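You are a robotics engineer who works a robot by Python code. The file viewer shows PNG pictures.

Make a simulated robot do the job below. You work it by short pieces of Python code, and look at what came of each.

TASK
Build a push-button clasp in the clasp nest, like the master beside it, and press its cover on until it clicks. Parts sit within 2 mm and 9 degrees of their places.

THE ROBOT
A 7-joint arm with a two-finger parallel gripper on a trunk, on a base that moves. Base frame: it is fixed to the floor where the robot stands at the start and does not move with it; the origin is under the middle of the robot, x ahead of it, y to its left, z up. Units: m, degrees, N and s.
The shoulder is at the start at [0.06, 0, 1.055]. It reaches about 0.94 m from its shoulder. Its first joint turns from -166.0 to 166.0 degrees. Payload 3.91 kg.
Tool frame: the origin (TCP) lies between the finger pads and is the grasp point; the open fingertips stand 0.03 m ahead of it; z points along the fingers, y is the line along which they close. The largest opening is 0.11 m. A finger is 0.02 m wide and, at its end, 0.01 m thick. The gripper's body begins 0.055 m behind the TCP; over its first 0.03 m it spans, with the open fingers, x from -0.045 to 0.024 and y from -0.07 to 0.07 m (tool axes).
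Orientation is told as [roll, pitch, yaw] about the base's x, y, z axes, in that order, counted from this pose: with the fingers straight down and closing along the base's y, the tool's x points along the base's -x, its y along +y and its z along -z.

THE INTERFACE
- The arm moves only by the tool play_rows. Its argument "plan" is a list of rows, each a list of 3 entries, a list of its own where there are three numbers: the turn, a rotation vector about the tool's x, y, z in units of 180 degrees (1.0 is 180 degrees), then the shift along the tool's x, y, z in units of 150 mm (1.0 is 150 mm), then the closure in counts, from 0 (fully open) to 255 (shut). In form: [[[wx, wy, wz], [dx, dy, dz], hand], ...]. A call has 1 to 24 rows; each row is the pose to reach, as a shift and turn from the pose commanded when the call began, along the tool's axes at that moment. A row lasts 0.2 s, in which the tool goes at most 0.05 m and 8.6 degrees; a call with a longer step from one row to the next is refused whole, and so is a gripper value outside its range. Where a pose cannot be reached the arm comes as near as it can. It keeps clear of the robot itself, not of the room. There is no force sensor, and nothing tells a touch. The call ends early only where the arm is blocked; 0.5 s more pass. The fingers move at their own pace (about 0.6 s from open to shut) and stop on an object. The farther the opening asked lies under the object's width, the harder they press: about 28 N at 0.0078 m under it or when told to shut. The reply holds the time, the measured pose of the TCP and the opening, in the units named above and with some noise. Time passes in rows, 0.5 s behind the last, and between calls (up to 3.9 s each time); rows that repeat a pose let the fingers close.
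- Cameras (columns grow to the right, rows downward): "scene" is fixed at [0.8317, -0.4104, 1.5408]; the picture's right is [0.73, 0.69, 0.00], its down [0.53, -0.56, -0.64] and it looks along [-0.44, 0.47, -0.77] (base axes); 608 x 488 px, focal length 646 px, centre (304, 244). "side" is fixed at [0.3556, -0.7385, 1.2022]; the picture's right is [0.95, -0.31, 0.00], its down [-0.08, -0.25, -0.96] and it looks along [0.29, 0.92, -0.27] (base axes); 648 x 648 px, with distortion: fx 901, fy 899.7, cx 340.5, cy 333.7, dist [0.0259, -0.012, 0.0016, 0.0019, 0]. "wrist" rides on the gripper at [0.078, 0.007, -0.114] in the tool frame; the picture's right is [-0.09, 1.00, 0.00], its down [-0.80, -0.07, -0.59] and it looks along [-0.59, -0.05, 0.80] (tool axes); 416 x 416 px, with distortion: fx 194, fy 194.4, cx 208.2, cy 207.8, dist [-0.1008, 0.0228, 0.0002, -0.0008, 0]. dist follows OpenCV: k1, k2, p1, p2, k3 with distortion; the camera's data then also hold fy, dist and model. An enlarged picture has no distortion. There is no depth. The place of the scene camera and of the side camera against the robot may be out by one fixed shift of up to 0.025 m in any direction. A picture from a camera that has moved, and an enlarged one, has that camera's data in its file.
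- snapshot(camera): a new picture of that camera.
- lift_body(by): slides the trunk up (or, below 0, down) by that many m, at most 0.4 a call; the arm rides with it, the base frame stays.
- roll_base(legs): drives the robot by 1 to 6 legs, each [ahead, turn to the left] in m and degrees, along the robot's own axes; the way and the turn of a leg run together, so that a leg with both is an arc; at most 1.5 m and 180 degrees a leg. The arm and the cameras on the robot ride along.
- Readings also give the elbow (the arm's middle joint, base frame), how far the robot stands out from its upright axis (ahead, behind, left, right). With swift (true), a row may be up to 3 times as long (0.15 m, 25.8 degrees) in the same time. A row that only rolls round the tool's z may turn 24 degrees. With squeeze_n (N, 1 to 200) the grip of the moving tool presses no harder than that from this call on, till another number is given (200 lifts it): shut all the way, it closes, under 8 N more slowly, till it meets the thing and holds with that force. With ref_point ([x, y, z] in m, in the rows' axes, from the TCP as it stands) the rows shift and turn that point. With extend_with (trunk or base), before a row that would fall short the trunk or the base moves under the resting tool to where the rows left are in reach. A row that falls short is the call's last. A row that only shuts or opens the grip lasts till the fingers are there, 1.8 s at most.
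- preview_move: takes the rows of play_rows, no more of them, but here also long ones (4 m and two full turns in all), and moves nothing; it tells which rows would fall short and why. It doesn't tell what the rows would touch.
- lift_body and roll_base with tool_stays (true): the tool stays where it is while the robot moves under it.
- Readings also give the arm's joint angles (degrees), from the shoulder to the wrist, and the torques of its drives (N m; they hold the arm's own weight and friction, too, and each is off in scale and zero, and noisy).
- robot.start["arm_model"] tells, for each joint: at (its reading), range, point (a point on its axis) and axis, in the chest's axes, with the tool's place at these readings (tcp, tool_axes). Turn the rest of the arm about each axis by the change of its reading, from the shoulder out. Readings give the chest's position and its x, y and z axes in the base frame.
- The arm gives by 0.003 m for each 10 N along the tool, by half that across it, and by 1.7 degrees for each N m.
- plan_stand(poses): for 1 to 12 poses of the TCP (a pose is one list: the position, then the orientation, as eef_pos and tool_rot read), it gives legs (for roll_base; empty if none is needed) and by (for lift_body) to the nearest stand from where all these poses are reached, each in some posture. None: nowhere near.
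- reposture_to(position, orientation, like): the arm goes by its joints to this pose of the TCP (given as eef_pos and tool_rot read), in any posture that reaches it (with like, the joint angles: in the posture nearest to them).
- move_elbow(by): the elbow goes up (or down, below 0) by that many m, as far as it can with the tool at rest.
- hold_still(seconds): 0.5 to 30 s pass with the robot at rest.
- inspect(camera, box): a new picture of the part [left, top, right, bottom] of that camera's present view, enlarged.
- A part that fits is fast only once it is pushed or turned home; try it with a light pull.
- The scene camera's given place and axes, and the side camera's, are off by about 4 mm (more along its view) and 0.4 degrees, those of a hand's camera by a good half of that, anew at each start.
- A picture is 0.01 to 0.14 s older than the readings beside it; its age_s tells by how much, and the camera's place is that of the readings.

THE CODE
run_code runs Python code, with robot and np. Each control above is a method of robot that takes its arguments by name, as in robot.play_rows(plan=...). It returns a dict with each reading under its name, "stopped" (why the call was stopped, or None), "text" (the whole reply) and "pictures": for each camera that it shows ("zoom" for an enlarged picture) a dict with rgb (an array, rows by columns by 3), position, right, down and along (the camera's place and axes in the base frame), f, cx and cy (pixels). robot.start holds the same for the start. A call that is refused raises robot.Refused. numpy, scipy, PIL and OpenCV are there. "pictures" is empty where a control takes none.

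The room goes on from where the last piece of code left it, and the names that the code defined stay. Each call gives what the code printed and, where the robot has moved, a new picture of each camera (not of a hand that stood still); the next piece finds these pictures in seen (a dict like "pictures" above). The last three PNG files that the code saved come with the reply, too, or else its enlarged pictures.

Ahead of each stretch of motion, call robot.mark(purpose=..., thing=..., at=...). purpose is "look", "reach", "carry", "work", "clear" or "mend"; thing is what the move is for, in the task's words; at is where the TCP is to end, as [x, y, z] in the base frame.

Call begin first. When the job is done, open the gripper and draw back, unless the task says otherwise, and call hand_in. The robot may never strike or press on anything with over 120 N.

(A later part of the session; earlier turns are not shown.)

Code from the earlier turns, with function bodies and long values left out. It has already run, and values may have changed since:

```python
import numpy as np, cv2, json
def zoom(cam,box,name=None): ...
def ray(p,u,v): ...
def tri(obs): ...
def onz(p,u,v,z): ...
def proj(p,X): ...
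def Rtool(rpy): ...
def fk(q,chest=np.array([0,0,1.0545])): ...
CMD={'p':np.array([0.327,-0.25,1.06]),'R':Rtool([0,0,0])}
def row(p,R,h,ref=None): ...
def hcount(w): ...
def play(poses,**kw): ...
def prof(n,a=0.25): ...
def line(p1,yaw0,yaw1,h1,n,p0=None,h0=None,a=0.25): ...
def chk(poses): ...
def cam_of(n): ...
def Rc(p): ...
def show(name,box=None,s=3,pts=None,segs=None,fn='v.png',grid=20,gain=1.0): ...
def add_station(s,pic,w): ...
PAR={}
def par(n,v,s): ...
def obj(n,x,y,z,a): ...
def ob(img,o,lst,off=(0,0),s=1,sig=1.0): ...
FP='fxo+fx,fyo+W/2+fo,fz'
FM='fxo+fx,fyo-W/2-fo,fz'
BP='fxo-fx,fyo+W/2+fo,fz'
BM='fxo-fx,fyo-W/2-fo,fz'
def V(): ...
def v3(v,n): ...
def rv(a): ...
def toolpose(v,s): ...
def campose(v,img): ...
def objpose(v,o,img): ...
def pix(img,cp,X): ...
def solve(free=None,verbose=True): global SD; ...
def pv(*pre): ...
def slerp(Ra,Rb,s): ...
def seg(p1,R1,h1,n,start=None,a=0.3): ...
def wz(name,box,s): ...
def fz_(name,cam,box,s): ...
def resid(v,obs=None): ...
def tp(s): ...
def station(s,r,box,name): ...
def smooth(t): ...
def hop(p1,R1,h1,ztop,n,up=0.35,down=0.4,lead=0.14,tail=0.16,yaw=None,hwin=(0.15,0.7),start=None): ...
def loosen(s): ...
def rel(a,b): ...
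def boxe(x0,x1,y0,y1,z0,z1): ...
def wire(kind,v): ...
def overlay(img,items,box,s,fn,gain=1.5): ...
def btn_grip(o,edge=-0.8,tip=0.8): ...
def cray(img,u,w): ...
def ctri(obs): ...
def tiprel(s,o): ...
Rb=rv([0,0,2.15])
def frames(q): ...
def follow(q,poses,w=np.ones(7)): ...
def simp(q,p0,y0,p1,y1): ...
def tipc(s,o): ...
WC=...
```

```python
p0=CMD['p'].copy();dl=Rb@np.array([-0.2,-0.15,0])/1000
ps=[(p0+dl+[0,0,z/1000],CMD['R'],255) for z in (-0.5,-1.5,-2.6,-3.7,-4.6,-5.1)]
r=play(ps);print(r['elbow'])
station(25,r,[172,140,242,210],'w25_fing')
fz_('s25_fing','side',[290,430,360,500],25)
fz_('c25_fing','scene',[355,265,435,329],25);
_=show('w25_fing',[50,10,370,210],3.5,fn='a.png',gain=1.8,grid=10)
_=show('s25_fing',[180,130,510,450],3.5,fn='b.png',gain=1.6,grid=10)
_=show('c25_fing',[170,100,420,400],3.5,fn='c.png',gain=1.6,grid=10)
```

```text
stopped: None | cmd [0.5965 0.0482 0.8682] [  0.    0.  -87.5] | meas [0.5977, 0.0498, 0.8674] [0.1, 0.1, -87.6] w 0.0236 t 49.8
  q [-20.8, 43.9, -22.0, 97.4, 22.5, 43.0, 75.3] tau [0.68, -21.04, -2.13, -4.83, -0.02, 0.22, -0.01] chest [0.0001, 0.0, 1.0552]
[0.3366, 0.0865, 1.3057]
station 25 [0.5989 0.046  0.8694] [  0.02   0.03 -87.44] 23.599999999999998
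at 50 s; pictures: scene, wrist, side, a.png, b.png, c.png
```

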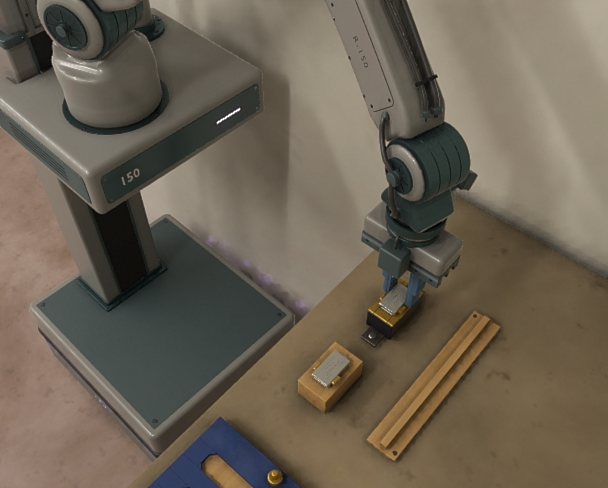

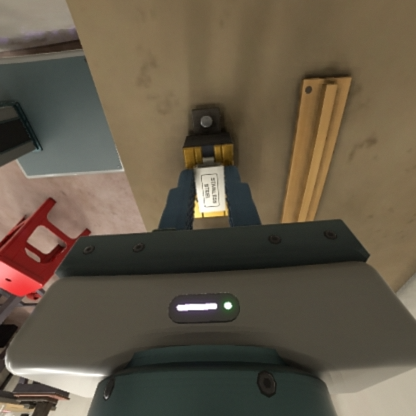

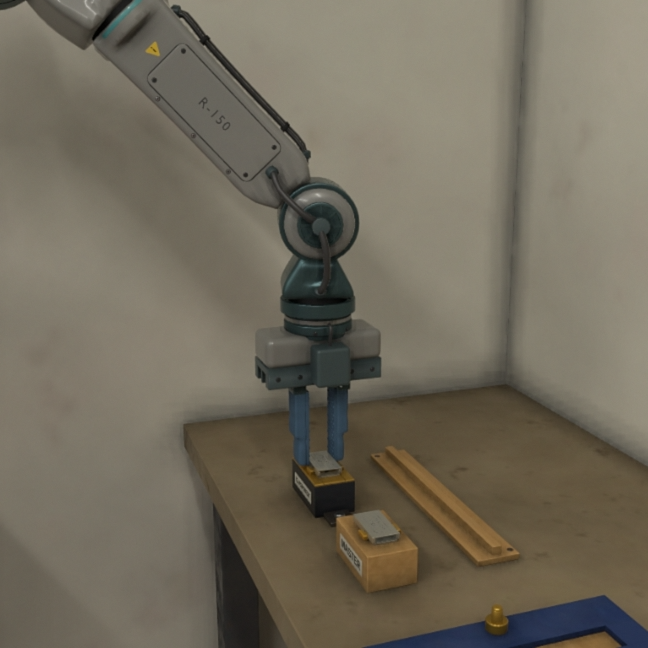

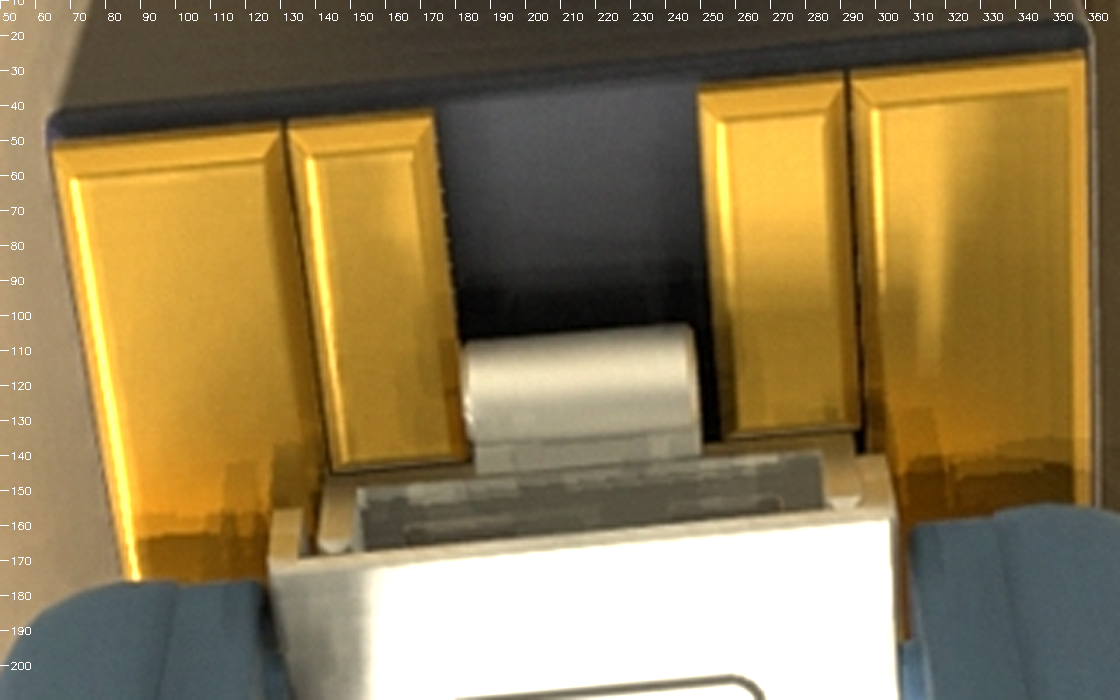

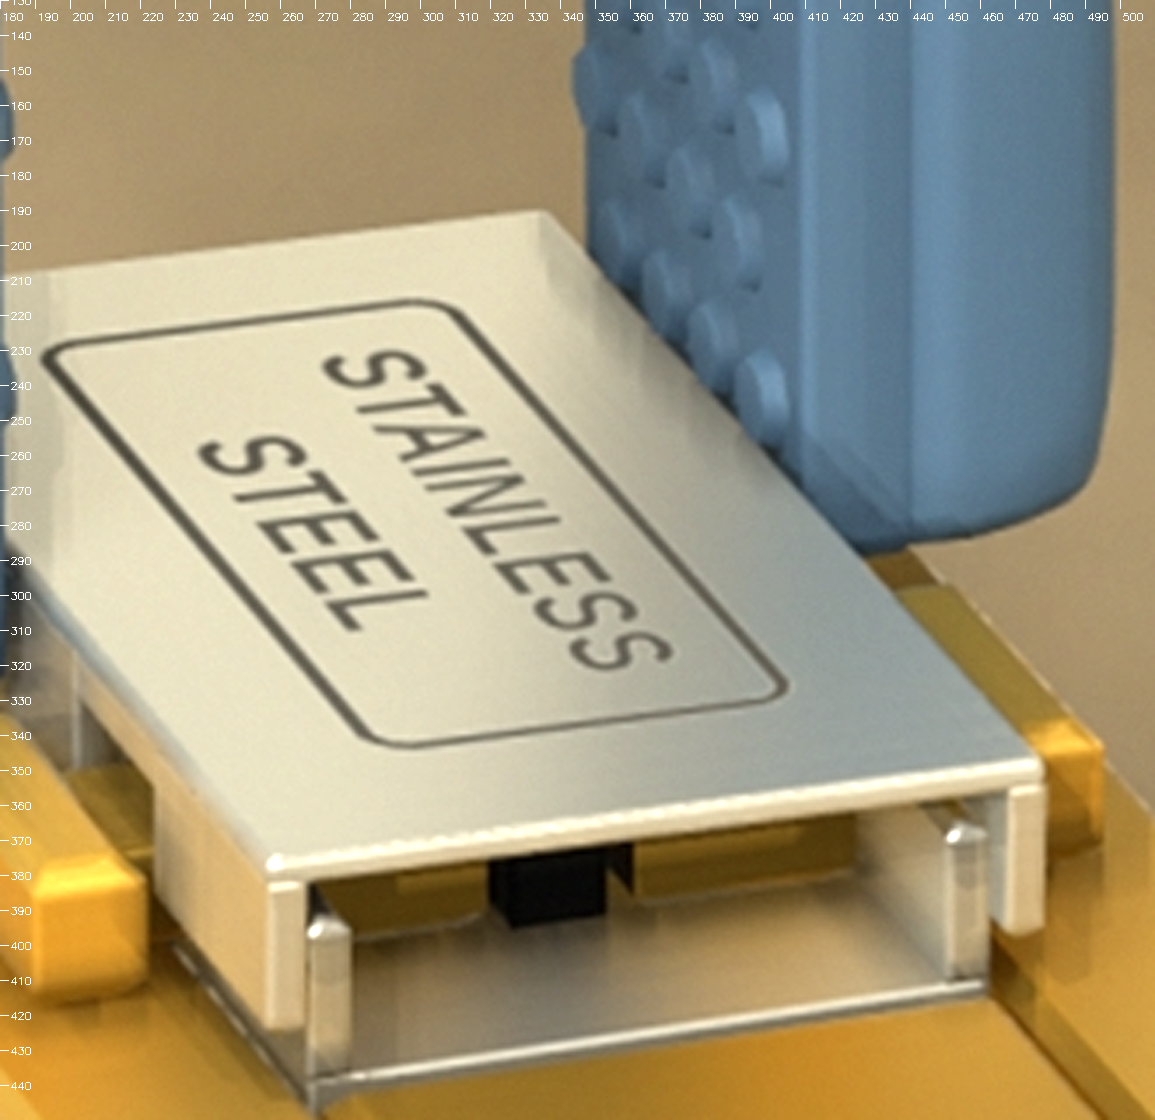

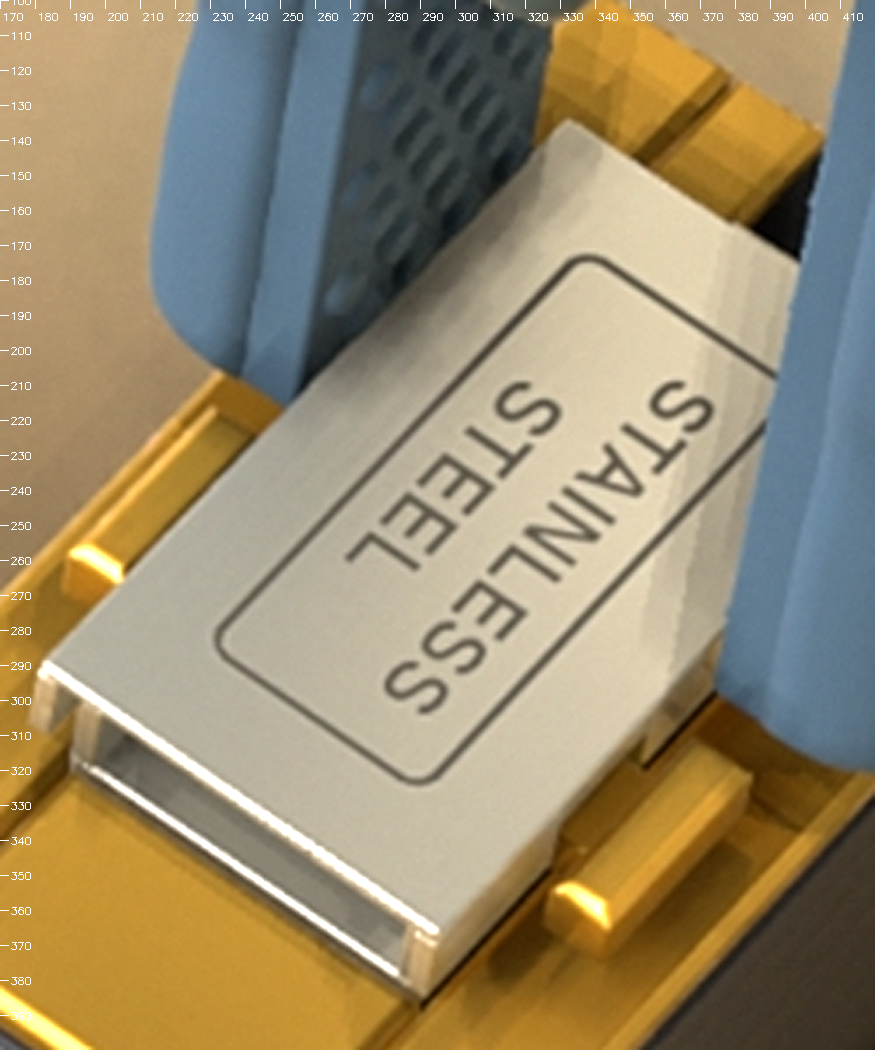

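```python
obj('cv25',598.0,38.0,841,2.3);par('cv25_rx',0,2);par('cv25_ry',0,2)
obj('bod25',598.1,38.1,832.3,2.3);par('bod25_rx',0,0.2);par('bod25_ry',0,0.2);PAR['bod25_z'][1:]=[PAR['bod21_z'][0],0.1]
ob('w25_fing','cv25',[('-cw,cl,0',270,572),('cw,cl,0',897,516),('-cw,cl,-cs',273,510),('cw,cl,-cs',887,453)],(50,10),3.5)
ob('w25_fing','tool',[(FM,262,580),(FP,910,524)],(50,10),3.5)
ob('w25_fing','nest',[('-nw,nl,sh',52,154),('-pw,nl,sh',286,132),('-sw,nl,sh',435,118),('sw,nl,sh',696,95),('pw,nl,sh',849,80),('nw,nl,sh',1086,59)],(50,10),3.5,sig=1.2)
ob('w25_fing','bod25',[('-bw+wt,bl,ft',357,489),('bw-wt,bl,ft',822,450)],(50,10),3.5)
ob('s25_fing','cv25',[('-cw,-cl,0',269,860),('cw,-cl,0',1044,760),('cw,cl,0',546,209),('-cw,-cl,-cs',267,1033),('-cw+ct,-cl,-cs',304,1028),('cw,-cl,-cs',1044,932),('cw-ct,-cl,-cs',1005,937)],(180,130),3.5)
ob('s25_fing','bod25',[('bw,-bl,bh',989,826),('-bw,-bl,bh',306,924),('-bw+wt,-bl,bh',351,919),('-rw,r0,ft',509,929),('rw,r0,ft',606,916),('-bw,-bl,ft',307,1080),('bw,-bl,ft',987,976)],(180,130),3.5)
ob('c25_fing','cv25',[('-cw,-cl,0',43,659),('cw,-cl,0',440,935),('-cw,cl,0',567,117),('-cw,-cl,-cs',27,726)],(170,100),3.5)
ob('c25_fing','tool',[(BP,714,692)],(170,100),3.5)
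solve()
tp(25);rel('cv25','bod25');rel('cv24','bod21');rel('bod25','nest');rel('mas','masb');tipc(25,'cv25')
```

```text
rms 0.504222730830663
  big side_cover cov cw,-cl,0 [ 0.3 -2.7]
  big w6_body nest sw,pl,sh [-2.4 -0.9]
tool 25 [597.59  47.68 867.92] [  0.05   0.05 -87.54] tip mid [597.43  47.97 838.02]
cv25 in bod25 [-0.23 -0.53  9.14] [0.12 1.09 0.05]
cv24 in bod21 [ 0.33  0.09 13.91] [0.13 0.94 0.09]
bod25 in nest [-0.37 -0.12  0.42] [-0.06  0.08 -0.01]
mas in masb [-0.09 -0.37  7.73] [ 0.    0.   -0.13]
tip centre in cv25 [ 0.02 10.26 -3.5 ] [  1.22  -0.   -89.94]
at 50 s; pictures: none, as the robot has not moved
```

```python
p1=CMD['p']+Rb@np.array([0.1,0.4,-0.9])/1000
r=play([(CMD['p']+Rb@np.array([0.1,0.4,-0.3])/1000,CMD['R'],255),(p1,CMD['R'],255)])
station(26,r,[172,140,242,210],'w26_fing')
fz_('s26_fing','side',[290,430,360,500],26)
fz_('c26_fing','scene',[355,265,435,329],26);
_=show('w26_fing',[50,10,370,210],3.5,fn='a.png',gain=1.8,grid=10)
_=show('s26_fing',[180,130,510,450],3.5,fn='b.png',gain=1.6,grid=10)
_=show('c26_fing',[170,100,420,400],3.5,fn='c.png',gain=1.6,grid=10)
```

```text
stopped: None | cmd [0.5966 0.0486 0.8673] [  0.    0.  -87.5] | meas [0.5982, 0.0501, 0.8665] [0.0, 0.1, -87.6] w 0.0236 t 50.4
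  q [-20.9, 44.1, -21.9, 97.3, 22.5, 43.0, 75.4] tau [0.39, -20.78, -2.11, -5.78, -0.04, 0.14, -0.06] chest [0.0001, 0.0, 1.0552]
station 26 [0.5981 0.0481 0.8672] [ -0.05   0.13 -87.57] 23.599999999999998
at 50 s; pictures: scene, wrist, side, a.png, b.png, c.png
```

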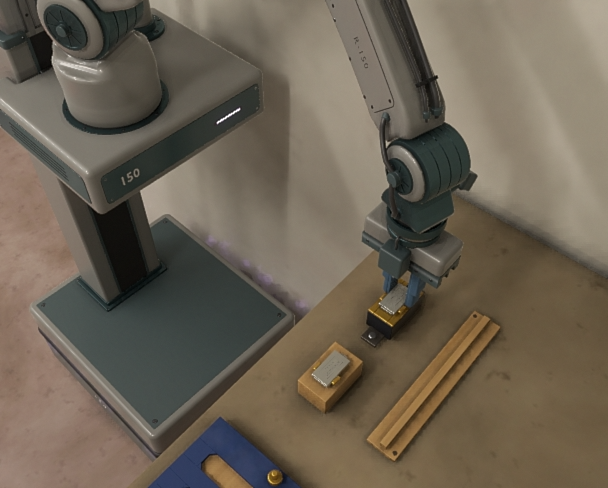

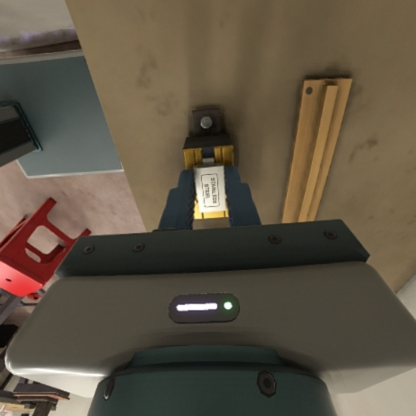

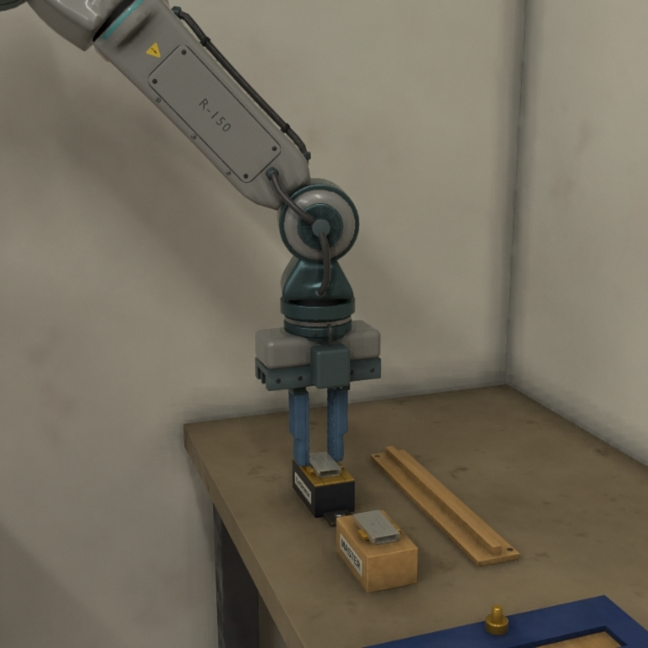

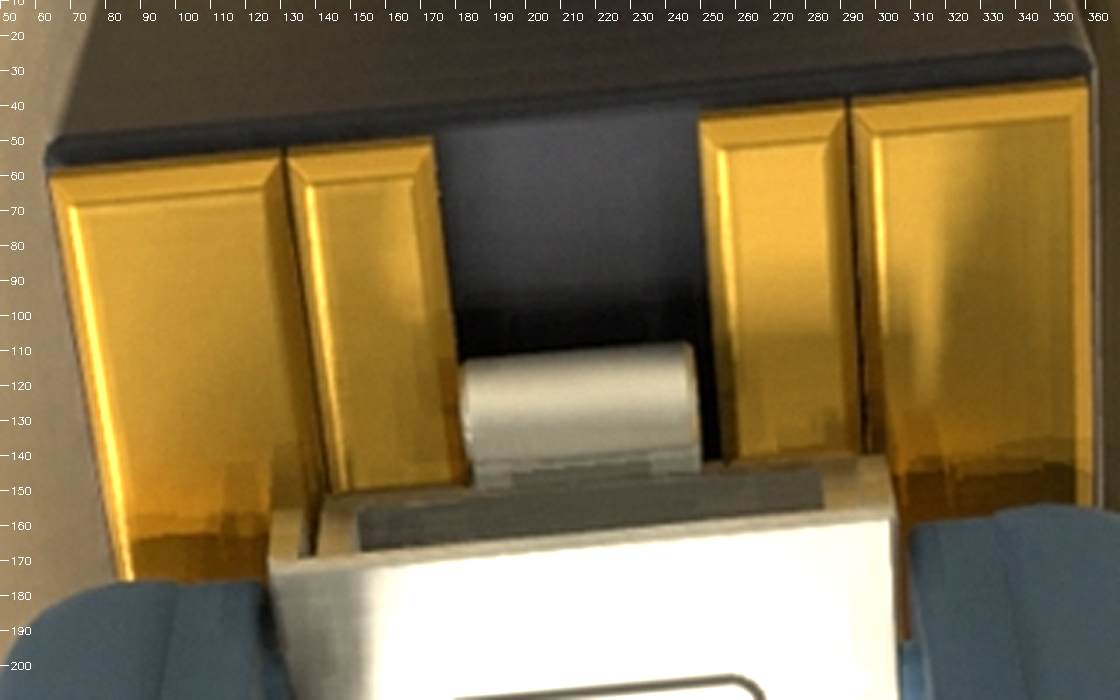

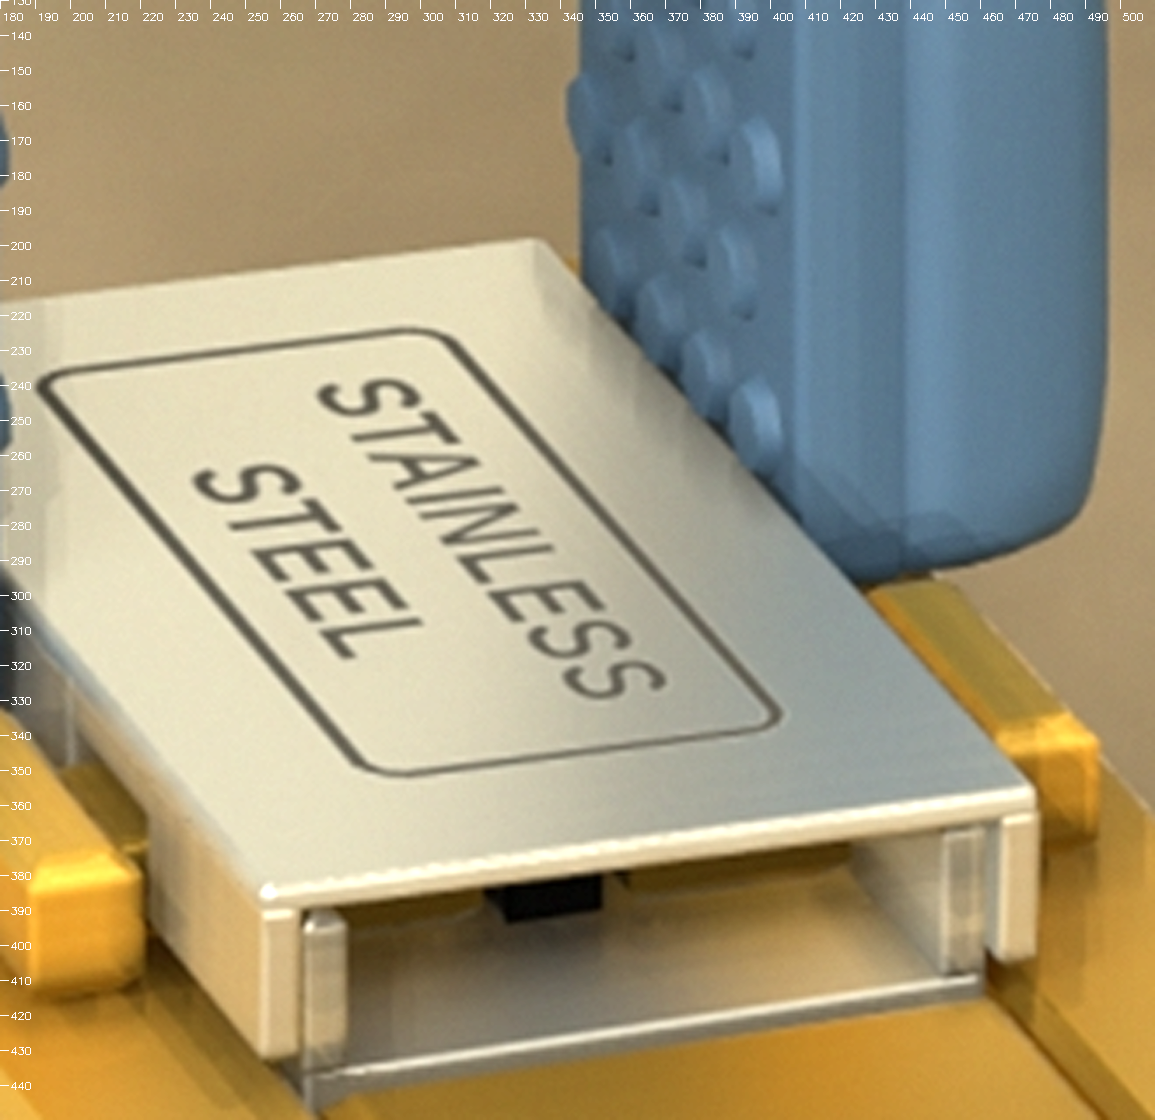

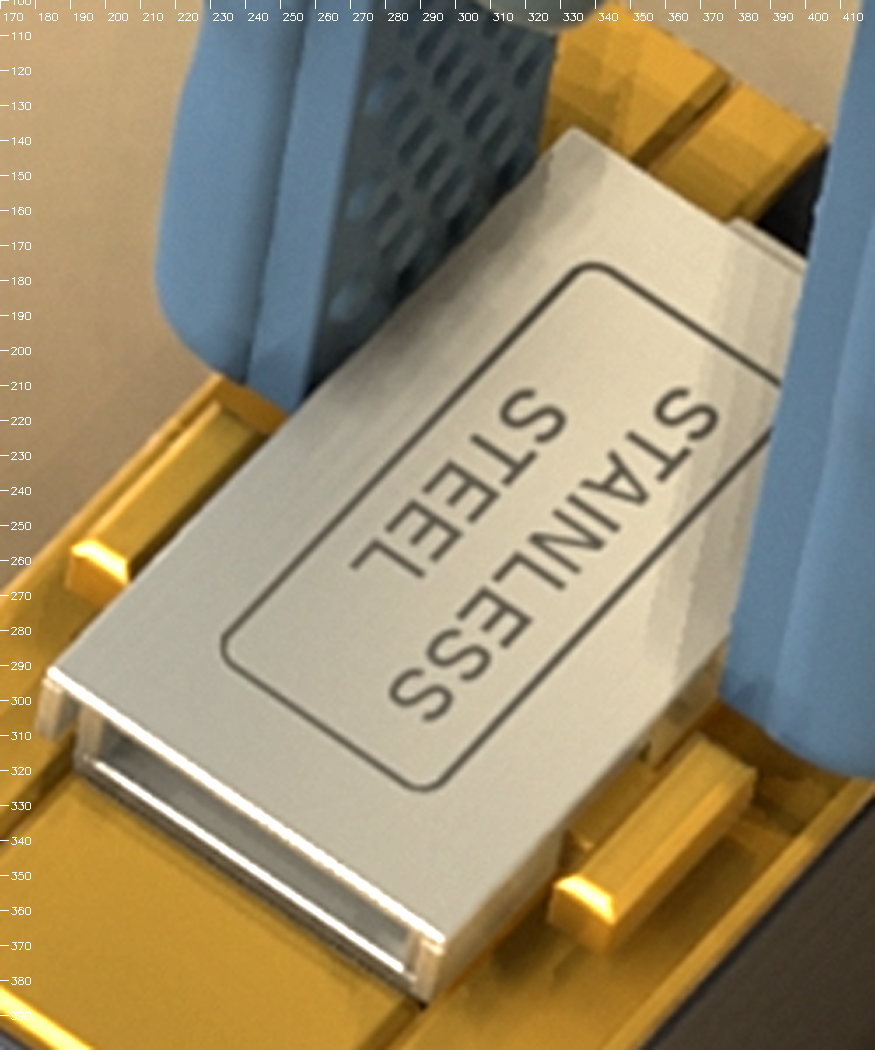

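```python
p1=CMD['p'].copy();h=hcount(0.029)
robot.mark(purpose='clear',thing='cover',at=[float(x) for x in p1+[0,0,0.010]])
r=play([(p1,CMD['R'],h),(p1+[0,0,0.003],CMD['R'],h),(p1+[0,0,0.010],CMD['R'],h)])
station(27,r,[172,135,242,205],'w27_fing')
fz_('s27_fing','side',[290,430,360,500],27)
fz_('c27_fing','scene',[355,265,435,329],27);
_=show('w27_fing',[50,20,370,416],2.5,fn='a.png',gain=1.3,grid=10)
_=show('s27_fing',[120,170,510,450],3,fn='b.png',gain=1.6,grid=10)
_=show('c27_fing',[170,100,440,400],3.5,fn='c.png',gain=1.6,grid=10)
```

```text
stopped: None | cmd [0.5966 0.0486 0.8773] [  0.    0.  -87.5] | meas [0.596, 0.0473, 0.876] [0.0, 0.1, -87.6] w 0.0295 t 52.3
  q [-21.2, 43.0, -22.4, 97.3, 22.1, 44.1, 75.7] tau [-0.68, -21.27, -3.13, -5.78, -0.11, 0.12, 0.07] chest [0.0001, 0.0, 1.0552]
station 27 [0.5972 0.0461 0.8772] [ -0.07   0.09 -87.63] 29.5
at 52 s; pictures: scene, wrist, side, a.png, b.png, c.png
```

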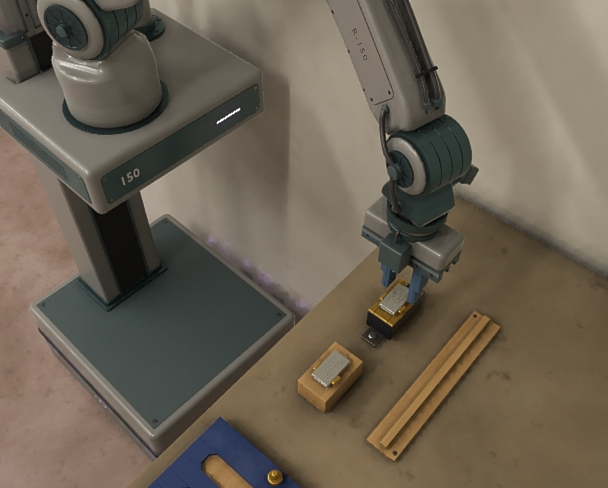

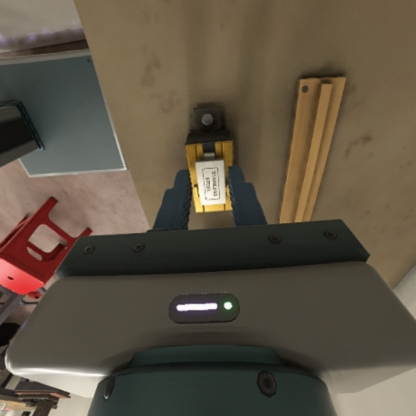

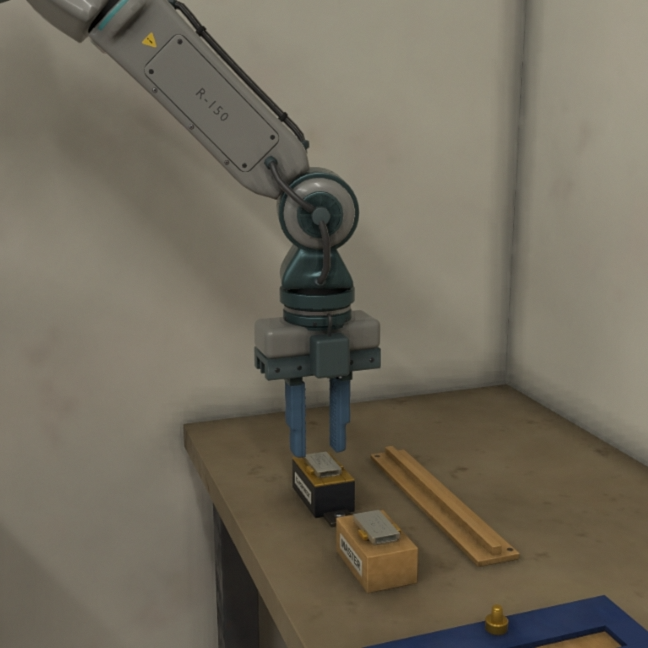

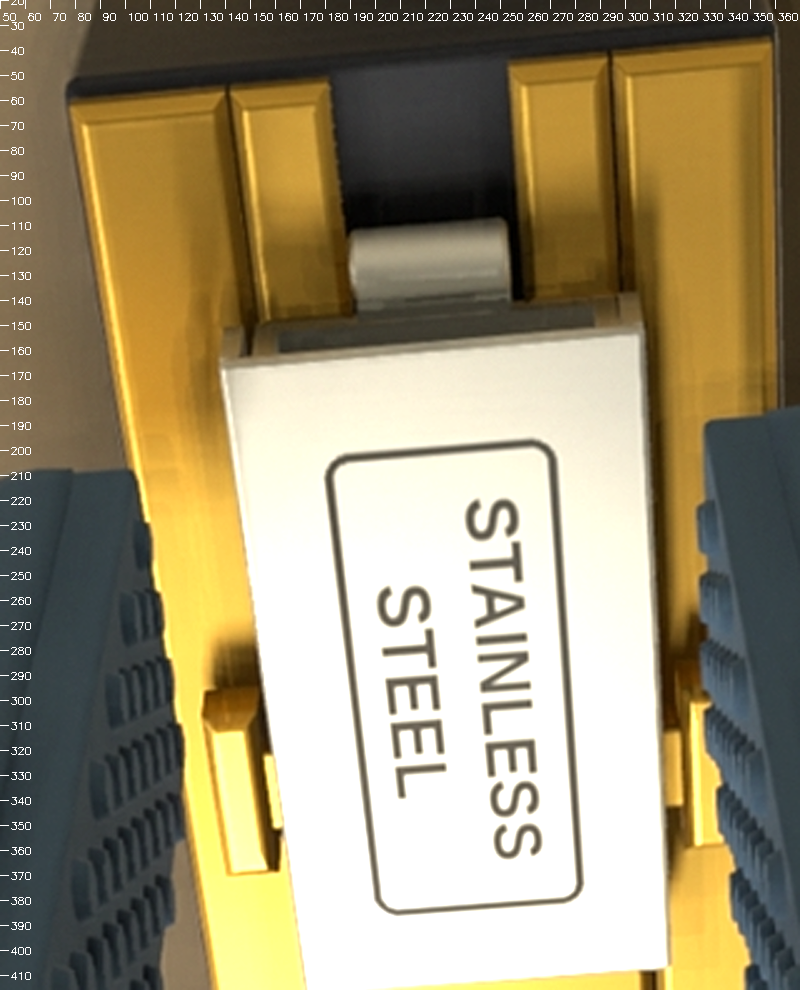

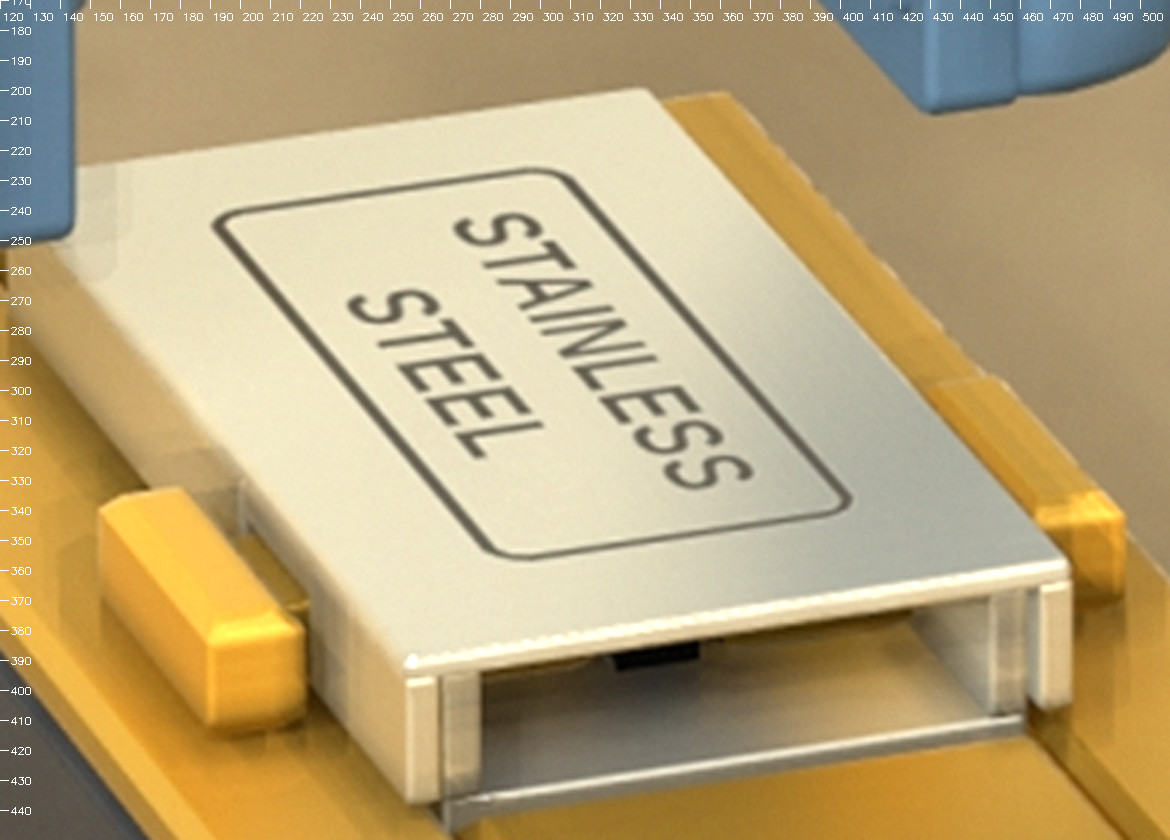

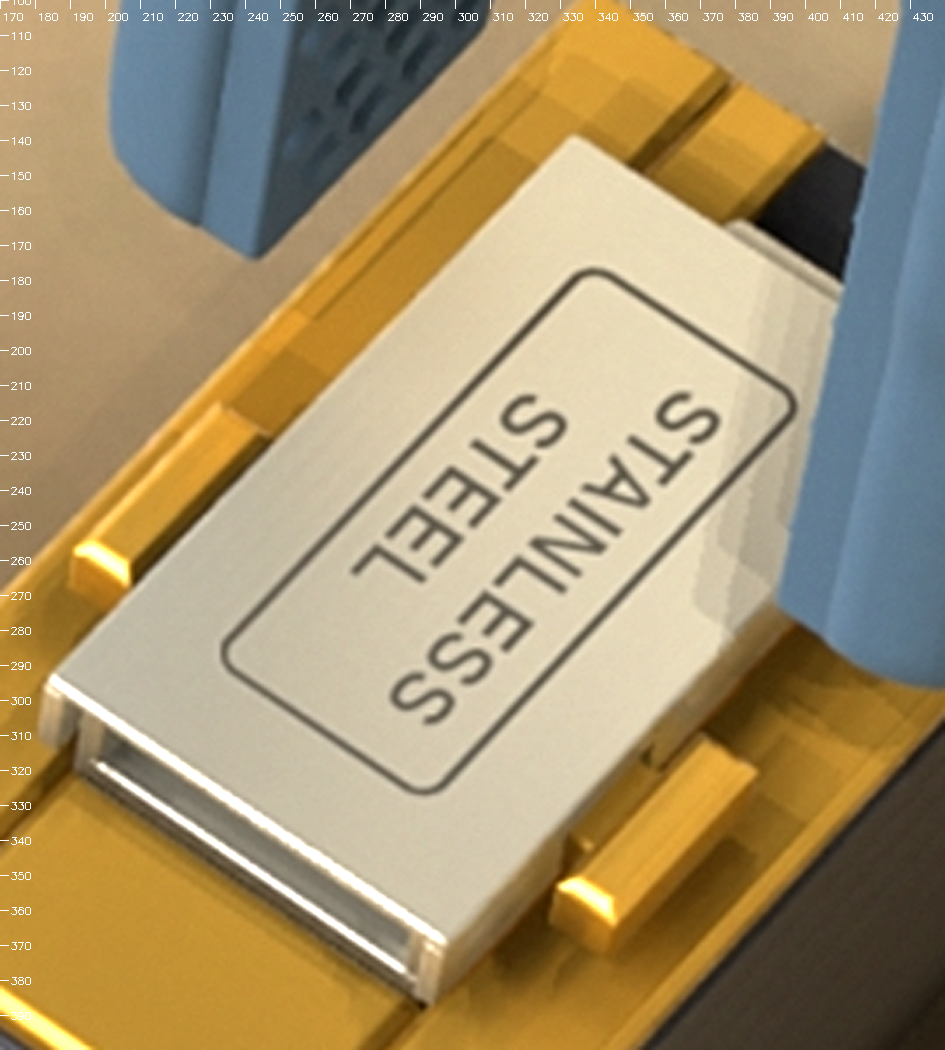

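```python
obj('cv27',598.0,38.3,840,2.3);par('cv27_rx',0,2);par('cv27_ry',0,2)
obj('bod27',598.1,38.3,832.3,2.3);par('bod27_rx',0,0.2);par('bod27_ry',0,0.2);PAR['bod27_z'][1:]=[PAR['bod21_z'][0],0.1]
ob('w27_fing','cv27',[('-cw,cl,0',220,368),('cw,cl,0',645,331),('-cw,cl,-cs',224,327),('cw,cl,-cs',638,291),('cw,-cl,0',670,966)],(50,20),2.5)
ob('w27_fing','tool',[(FM,134,468),(FP,703,423)],(50,20),2.5)
ob('w27_fing','nest',[('-nw,nl,sh',70,106),('-pw,nl,sh',229,92),('-sw,nl,sh',331,83),('sw,nl,sh',508,67),('pw,nl,sh',612,57),('nw,nl,sh',773,43)],(50,20),2.5,sig=1.2)
ob('w27_fing','bod27',[('-bw+wt,bl,ft',277,321),('bw-wt,bl,ft',594,295)],(50,20),2.5)
ob('s27_fing','cv27',[('-cw,-cl,0',407,660),('cw,-cl,0',1070,561),('cw,cl,0',646,88),('-cw,-cl,-cs',405,807),('-cw+ct,-cl,-cs',438,802),('cw,-cl,-cs',1072,706),('cw-ct,-cl,-cs',1038,711)],(120,170),3)
ob('s27_fing','bod27',[('-rw,r0,ft',615,672),('rw,r0,ft',699,660),('-bw,-bl,ft',442,801),('bw,-bl,ft',1025,712)],(120,170),3)
ob('s27_fing','tool',[(BM,74,236),(BP,930,116)],(120,170),3)
ob('c27_fing','cv27',[('-cw,-cl,0',52,673),('cw,-cl,0',448,941),('-cw,cl,0',574,133),('-cw,-cl,-cs',38,738)],(170,100),3.5)
ob('c27_fing','tool',[(BM,258,263),(BP,775,603)],(170,100),3.5)
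solve()
tp(27);rel('cv27','bod27');rel('bod27','nest');rel('mas','masb');tipc(27,'cv27');pv('cv27','mas_')
print(CMD['p'])
```

```text
rms 0.5043171396646023
  big side_cover cov cw,-cl,0 [ 0.3 -2.8]
  big w6_body nest sw,pl,sh [-2.4 -0.9]
tool 27 [596.81  47.76 876.98] [ -0.05   0.09 -87.59] tip mid [596.62  48.11 847.22]
cv27 in bod27 [-0.31 -0.64  7.74] [ 0.05  0.06 -0.13]
bod27 in nest [-0.16  0.73  0.21] [ 0.03 -0.01  0.1 ]
mas in masb [-0.17 -0.56  7.84] [ 0.   0.  -0.1]
tip centre in cv27 [-0.95  9.77  7.19] [ -0.     0.02 -89.9 ]
cv27_x=597.96±0.15 cv27_y=38.39±0.16 cv27_z=840.01±0.13 cv27_a=2.31±0.11 cv27_rx=0.07±0.16 cv27_ry=0.04±0.20
mas_x=603.93±0.19 mas_y=-96.68±0.23 mas_z=839.99±0.17 mas_a=2.38±0.15
[0.5966 0.0486 0.8773]
at 52 s; pictures: none, as the robot has not moved
```

```python
p0=CMD['p'].copy();dl=Rb@np.array([0.6,-9.9,0])/1000
ps=[(p0+dl*s+[0,0,z/1000],CMD['R'],255) for s,z in zip((0.2,0.55,0.88,1,1,1,1,1,1,1,1),(0,0,-0.5,-1.8,-4,-6.5,-9,-11.8,-14.5,-16.2,-16.2))]
robot.mark(purpose='work',thing='cover',at=[0.598,0.0384,0.870])
PP=ps[-1][0]+[0,0,0.009]
r=play(ps,squeeze_n=15);print(r['text'])
station(28,r,[172,125,242,195],'w28_fing')
fz_('s28_fing','side',[290,430,360,500],28)
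fz_('c28_fing','scene',[355,265,435,329],28);
_=show('w28_fing',[50,20,370,416],2.5,fn='a.png',gain=1.3,grid=10)
_=show('s28_fing',[120,170,510,450],3,fn='b.png',gain=1.6,grid=10)
_=show('c28_fing',[170,100,440,400],3.5,fn='c.png',gain=1.6,grid=10)
```

```text
stopped: None | cmd [0.5975 0.0387 0.8611] [  0.    0.  -87.5] | meas [0.5986, 0.0394, 0.8701] [0.4, 0.2, -87.6] w 0.0 t 54.6
  q [-19.7, 43.9, -21.9, 97.2, 22.6, 43.0, 74.3] tau [0.79, -10.86, -1.27, -1.25, -0.18, -0.29, -0.03] chest [-0.0007, 0.001, 1.056]
time_s: 54.6
eef_pos: [0.5986, 0.0394, 0.8701]
tool_rot: [0.4, 0.2, -87.6]
gripper_width: 0.0
joint angles: [-19.7, 43.9, -21.9, 97.2, 22.6, 43.0, 74.3]
joint torques: [0.79, -10.86, -1.27, -1.25, -0.18, -0.29, -0.03]
elbow: [0.3365, 0.0846, 1.304]
joints allow a turn about the tool's z of: [120.0, -310.0]
trunk travel left (down, up): [-0.5, 0.11]
robot x, y, heading: [-0.0013, 0.0051, -0.1]
stands out: [0.655, 0.25, 0.258, 0.258]
chest position: [-0.0007, 0.001, 1.056]
chest axes: [[1.0, -0.0011, 0.0015], [0.0011, 1.0, -0.0001], [-0.0015, 0.0001, 1.0]]
station 28 [0.5982 0.0378 0.8688] [  0.28   0.25 -87.49] 0.0
at 55 s; pictures: scene, wrist, side, a.png, b.png, c.png
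```

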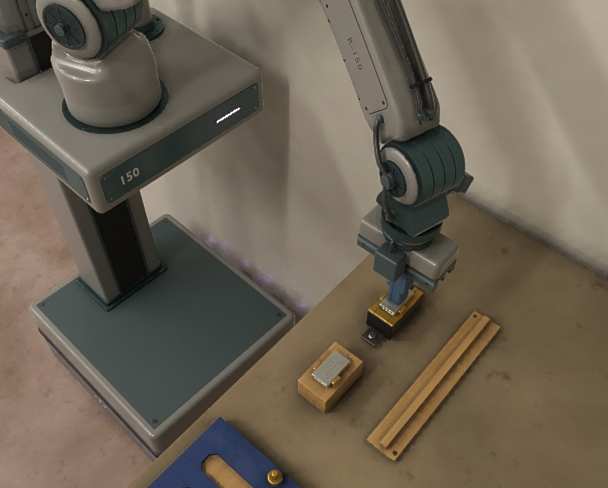

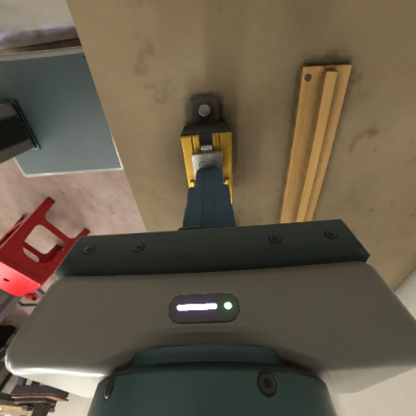

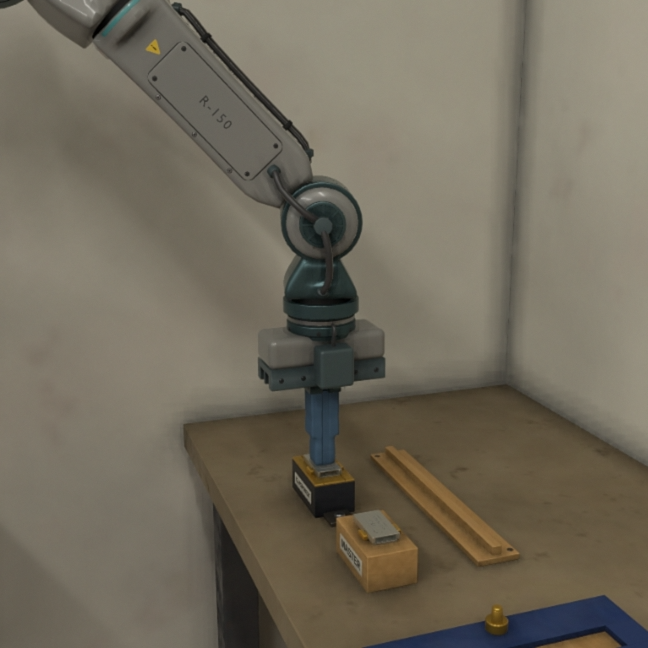

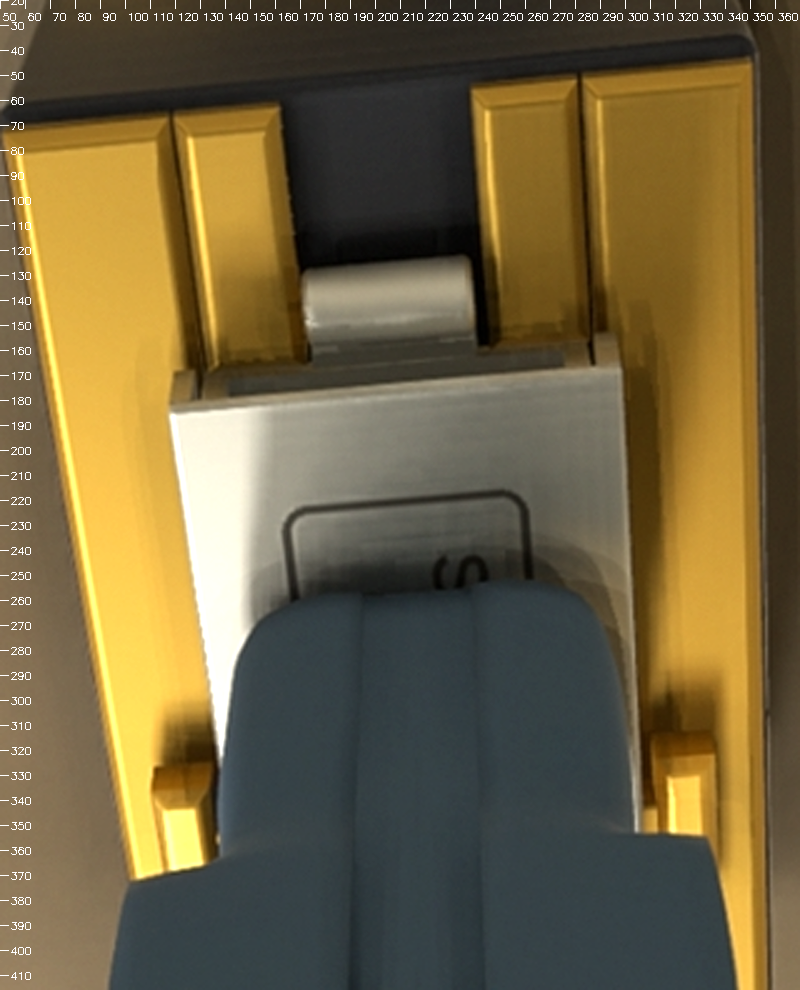

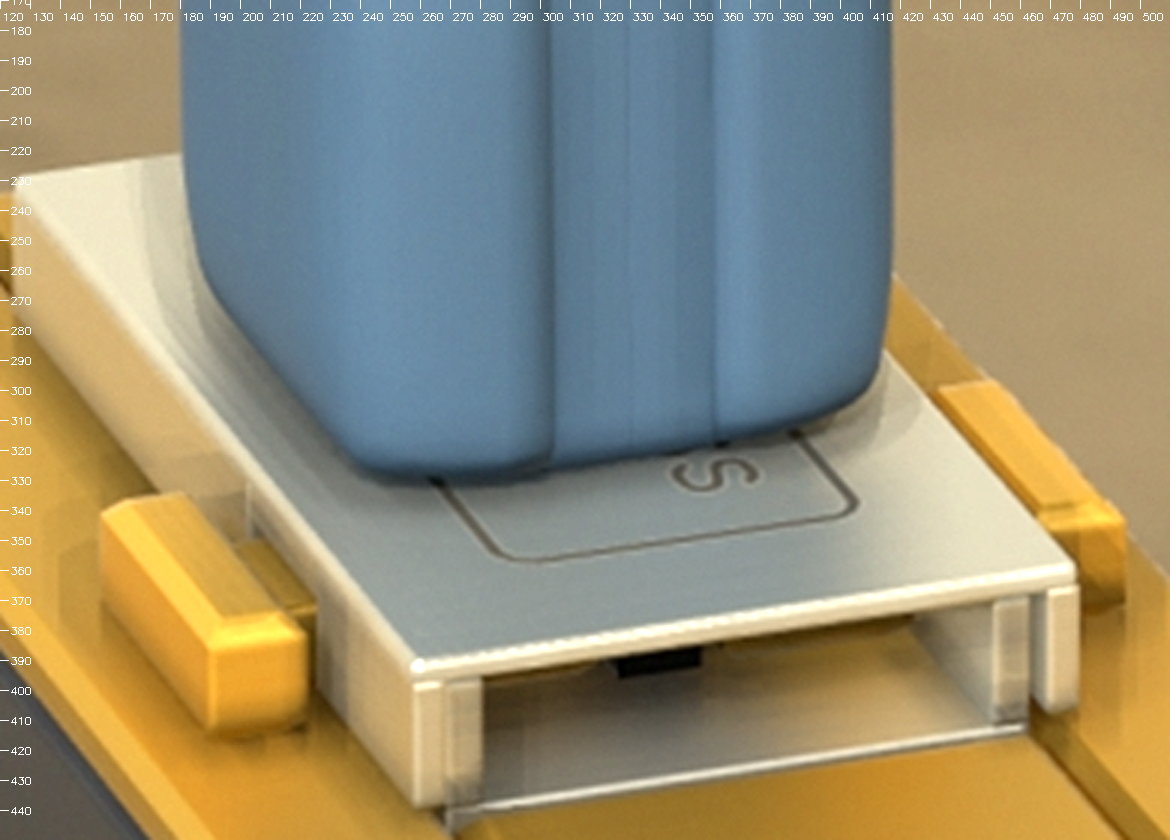

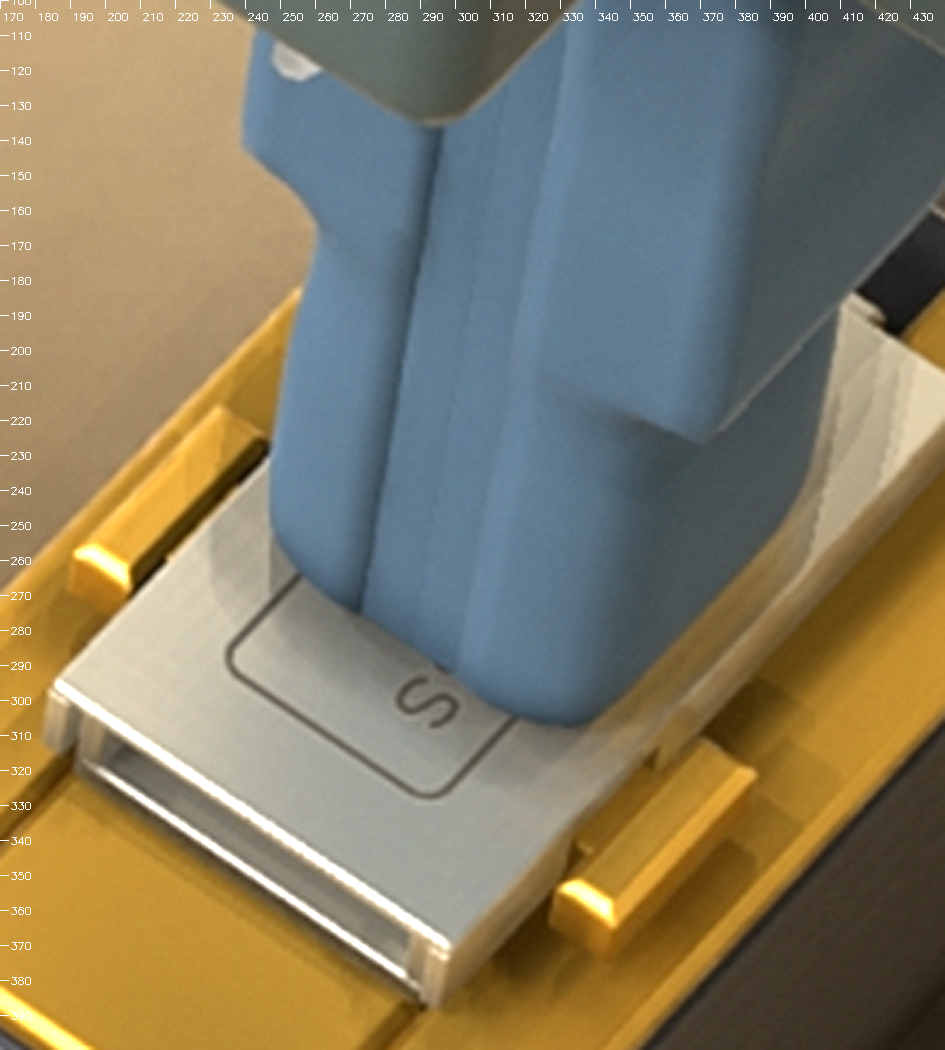

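```python
p0=CMD['p'].copy()
r=play([(p0+[0,0,z/1000],CMD['R'],255) for z in (-2,-4,-5)])
fz_('s29_fing','side',[290,430,360,500],28)
wz('w29_fing',[172,125,242,195],28)
_=show('s29_fing',[120,170,510,450],3,fn='b.png',gain=1.6,grid=10)
_=show('w29_fing',[50,20,370,416],2.5,fn='a.png',gain=1.3,grid=10)
```

```text
stopped: None | cmd [0.5975 0.0387 0.8561] [  0.    0.  -87.5] | meas [0.5986, 0.0393, 0.8699] [0.5, 0.3, -87.5] w 0.0 t 55.4
  q [-19.7, 44.0, -21.8, 97.1, 22.6, 42.9, 74.2] tau [1.79, -4.92, -0.14, 0.84, -0.11, -0.77, -0.03] chest [-0.003, -0.001, 1.0556]
at 55 s; pictures: scene, wrist, side, b.png, a.png
```

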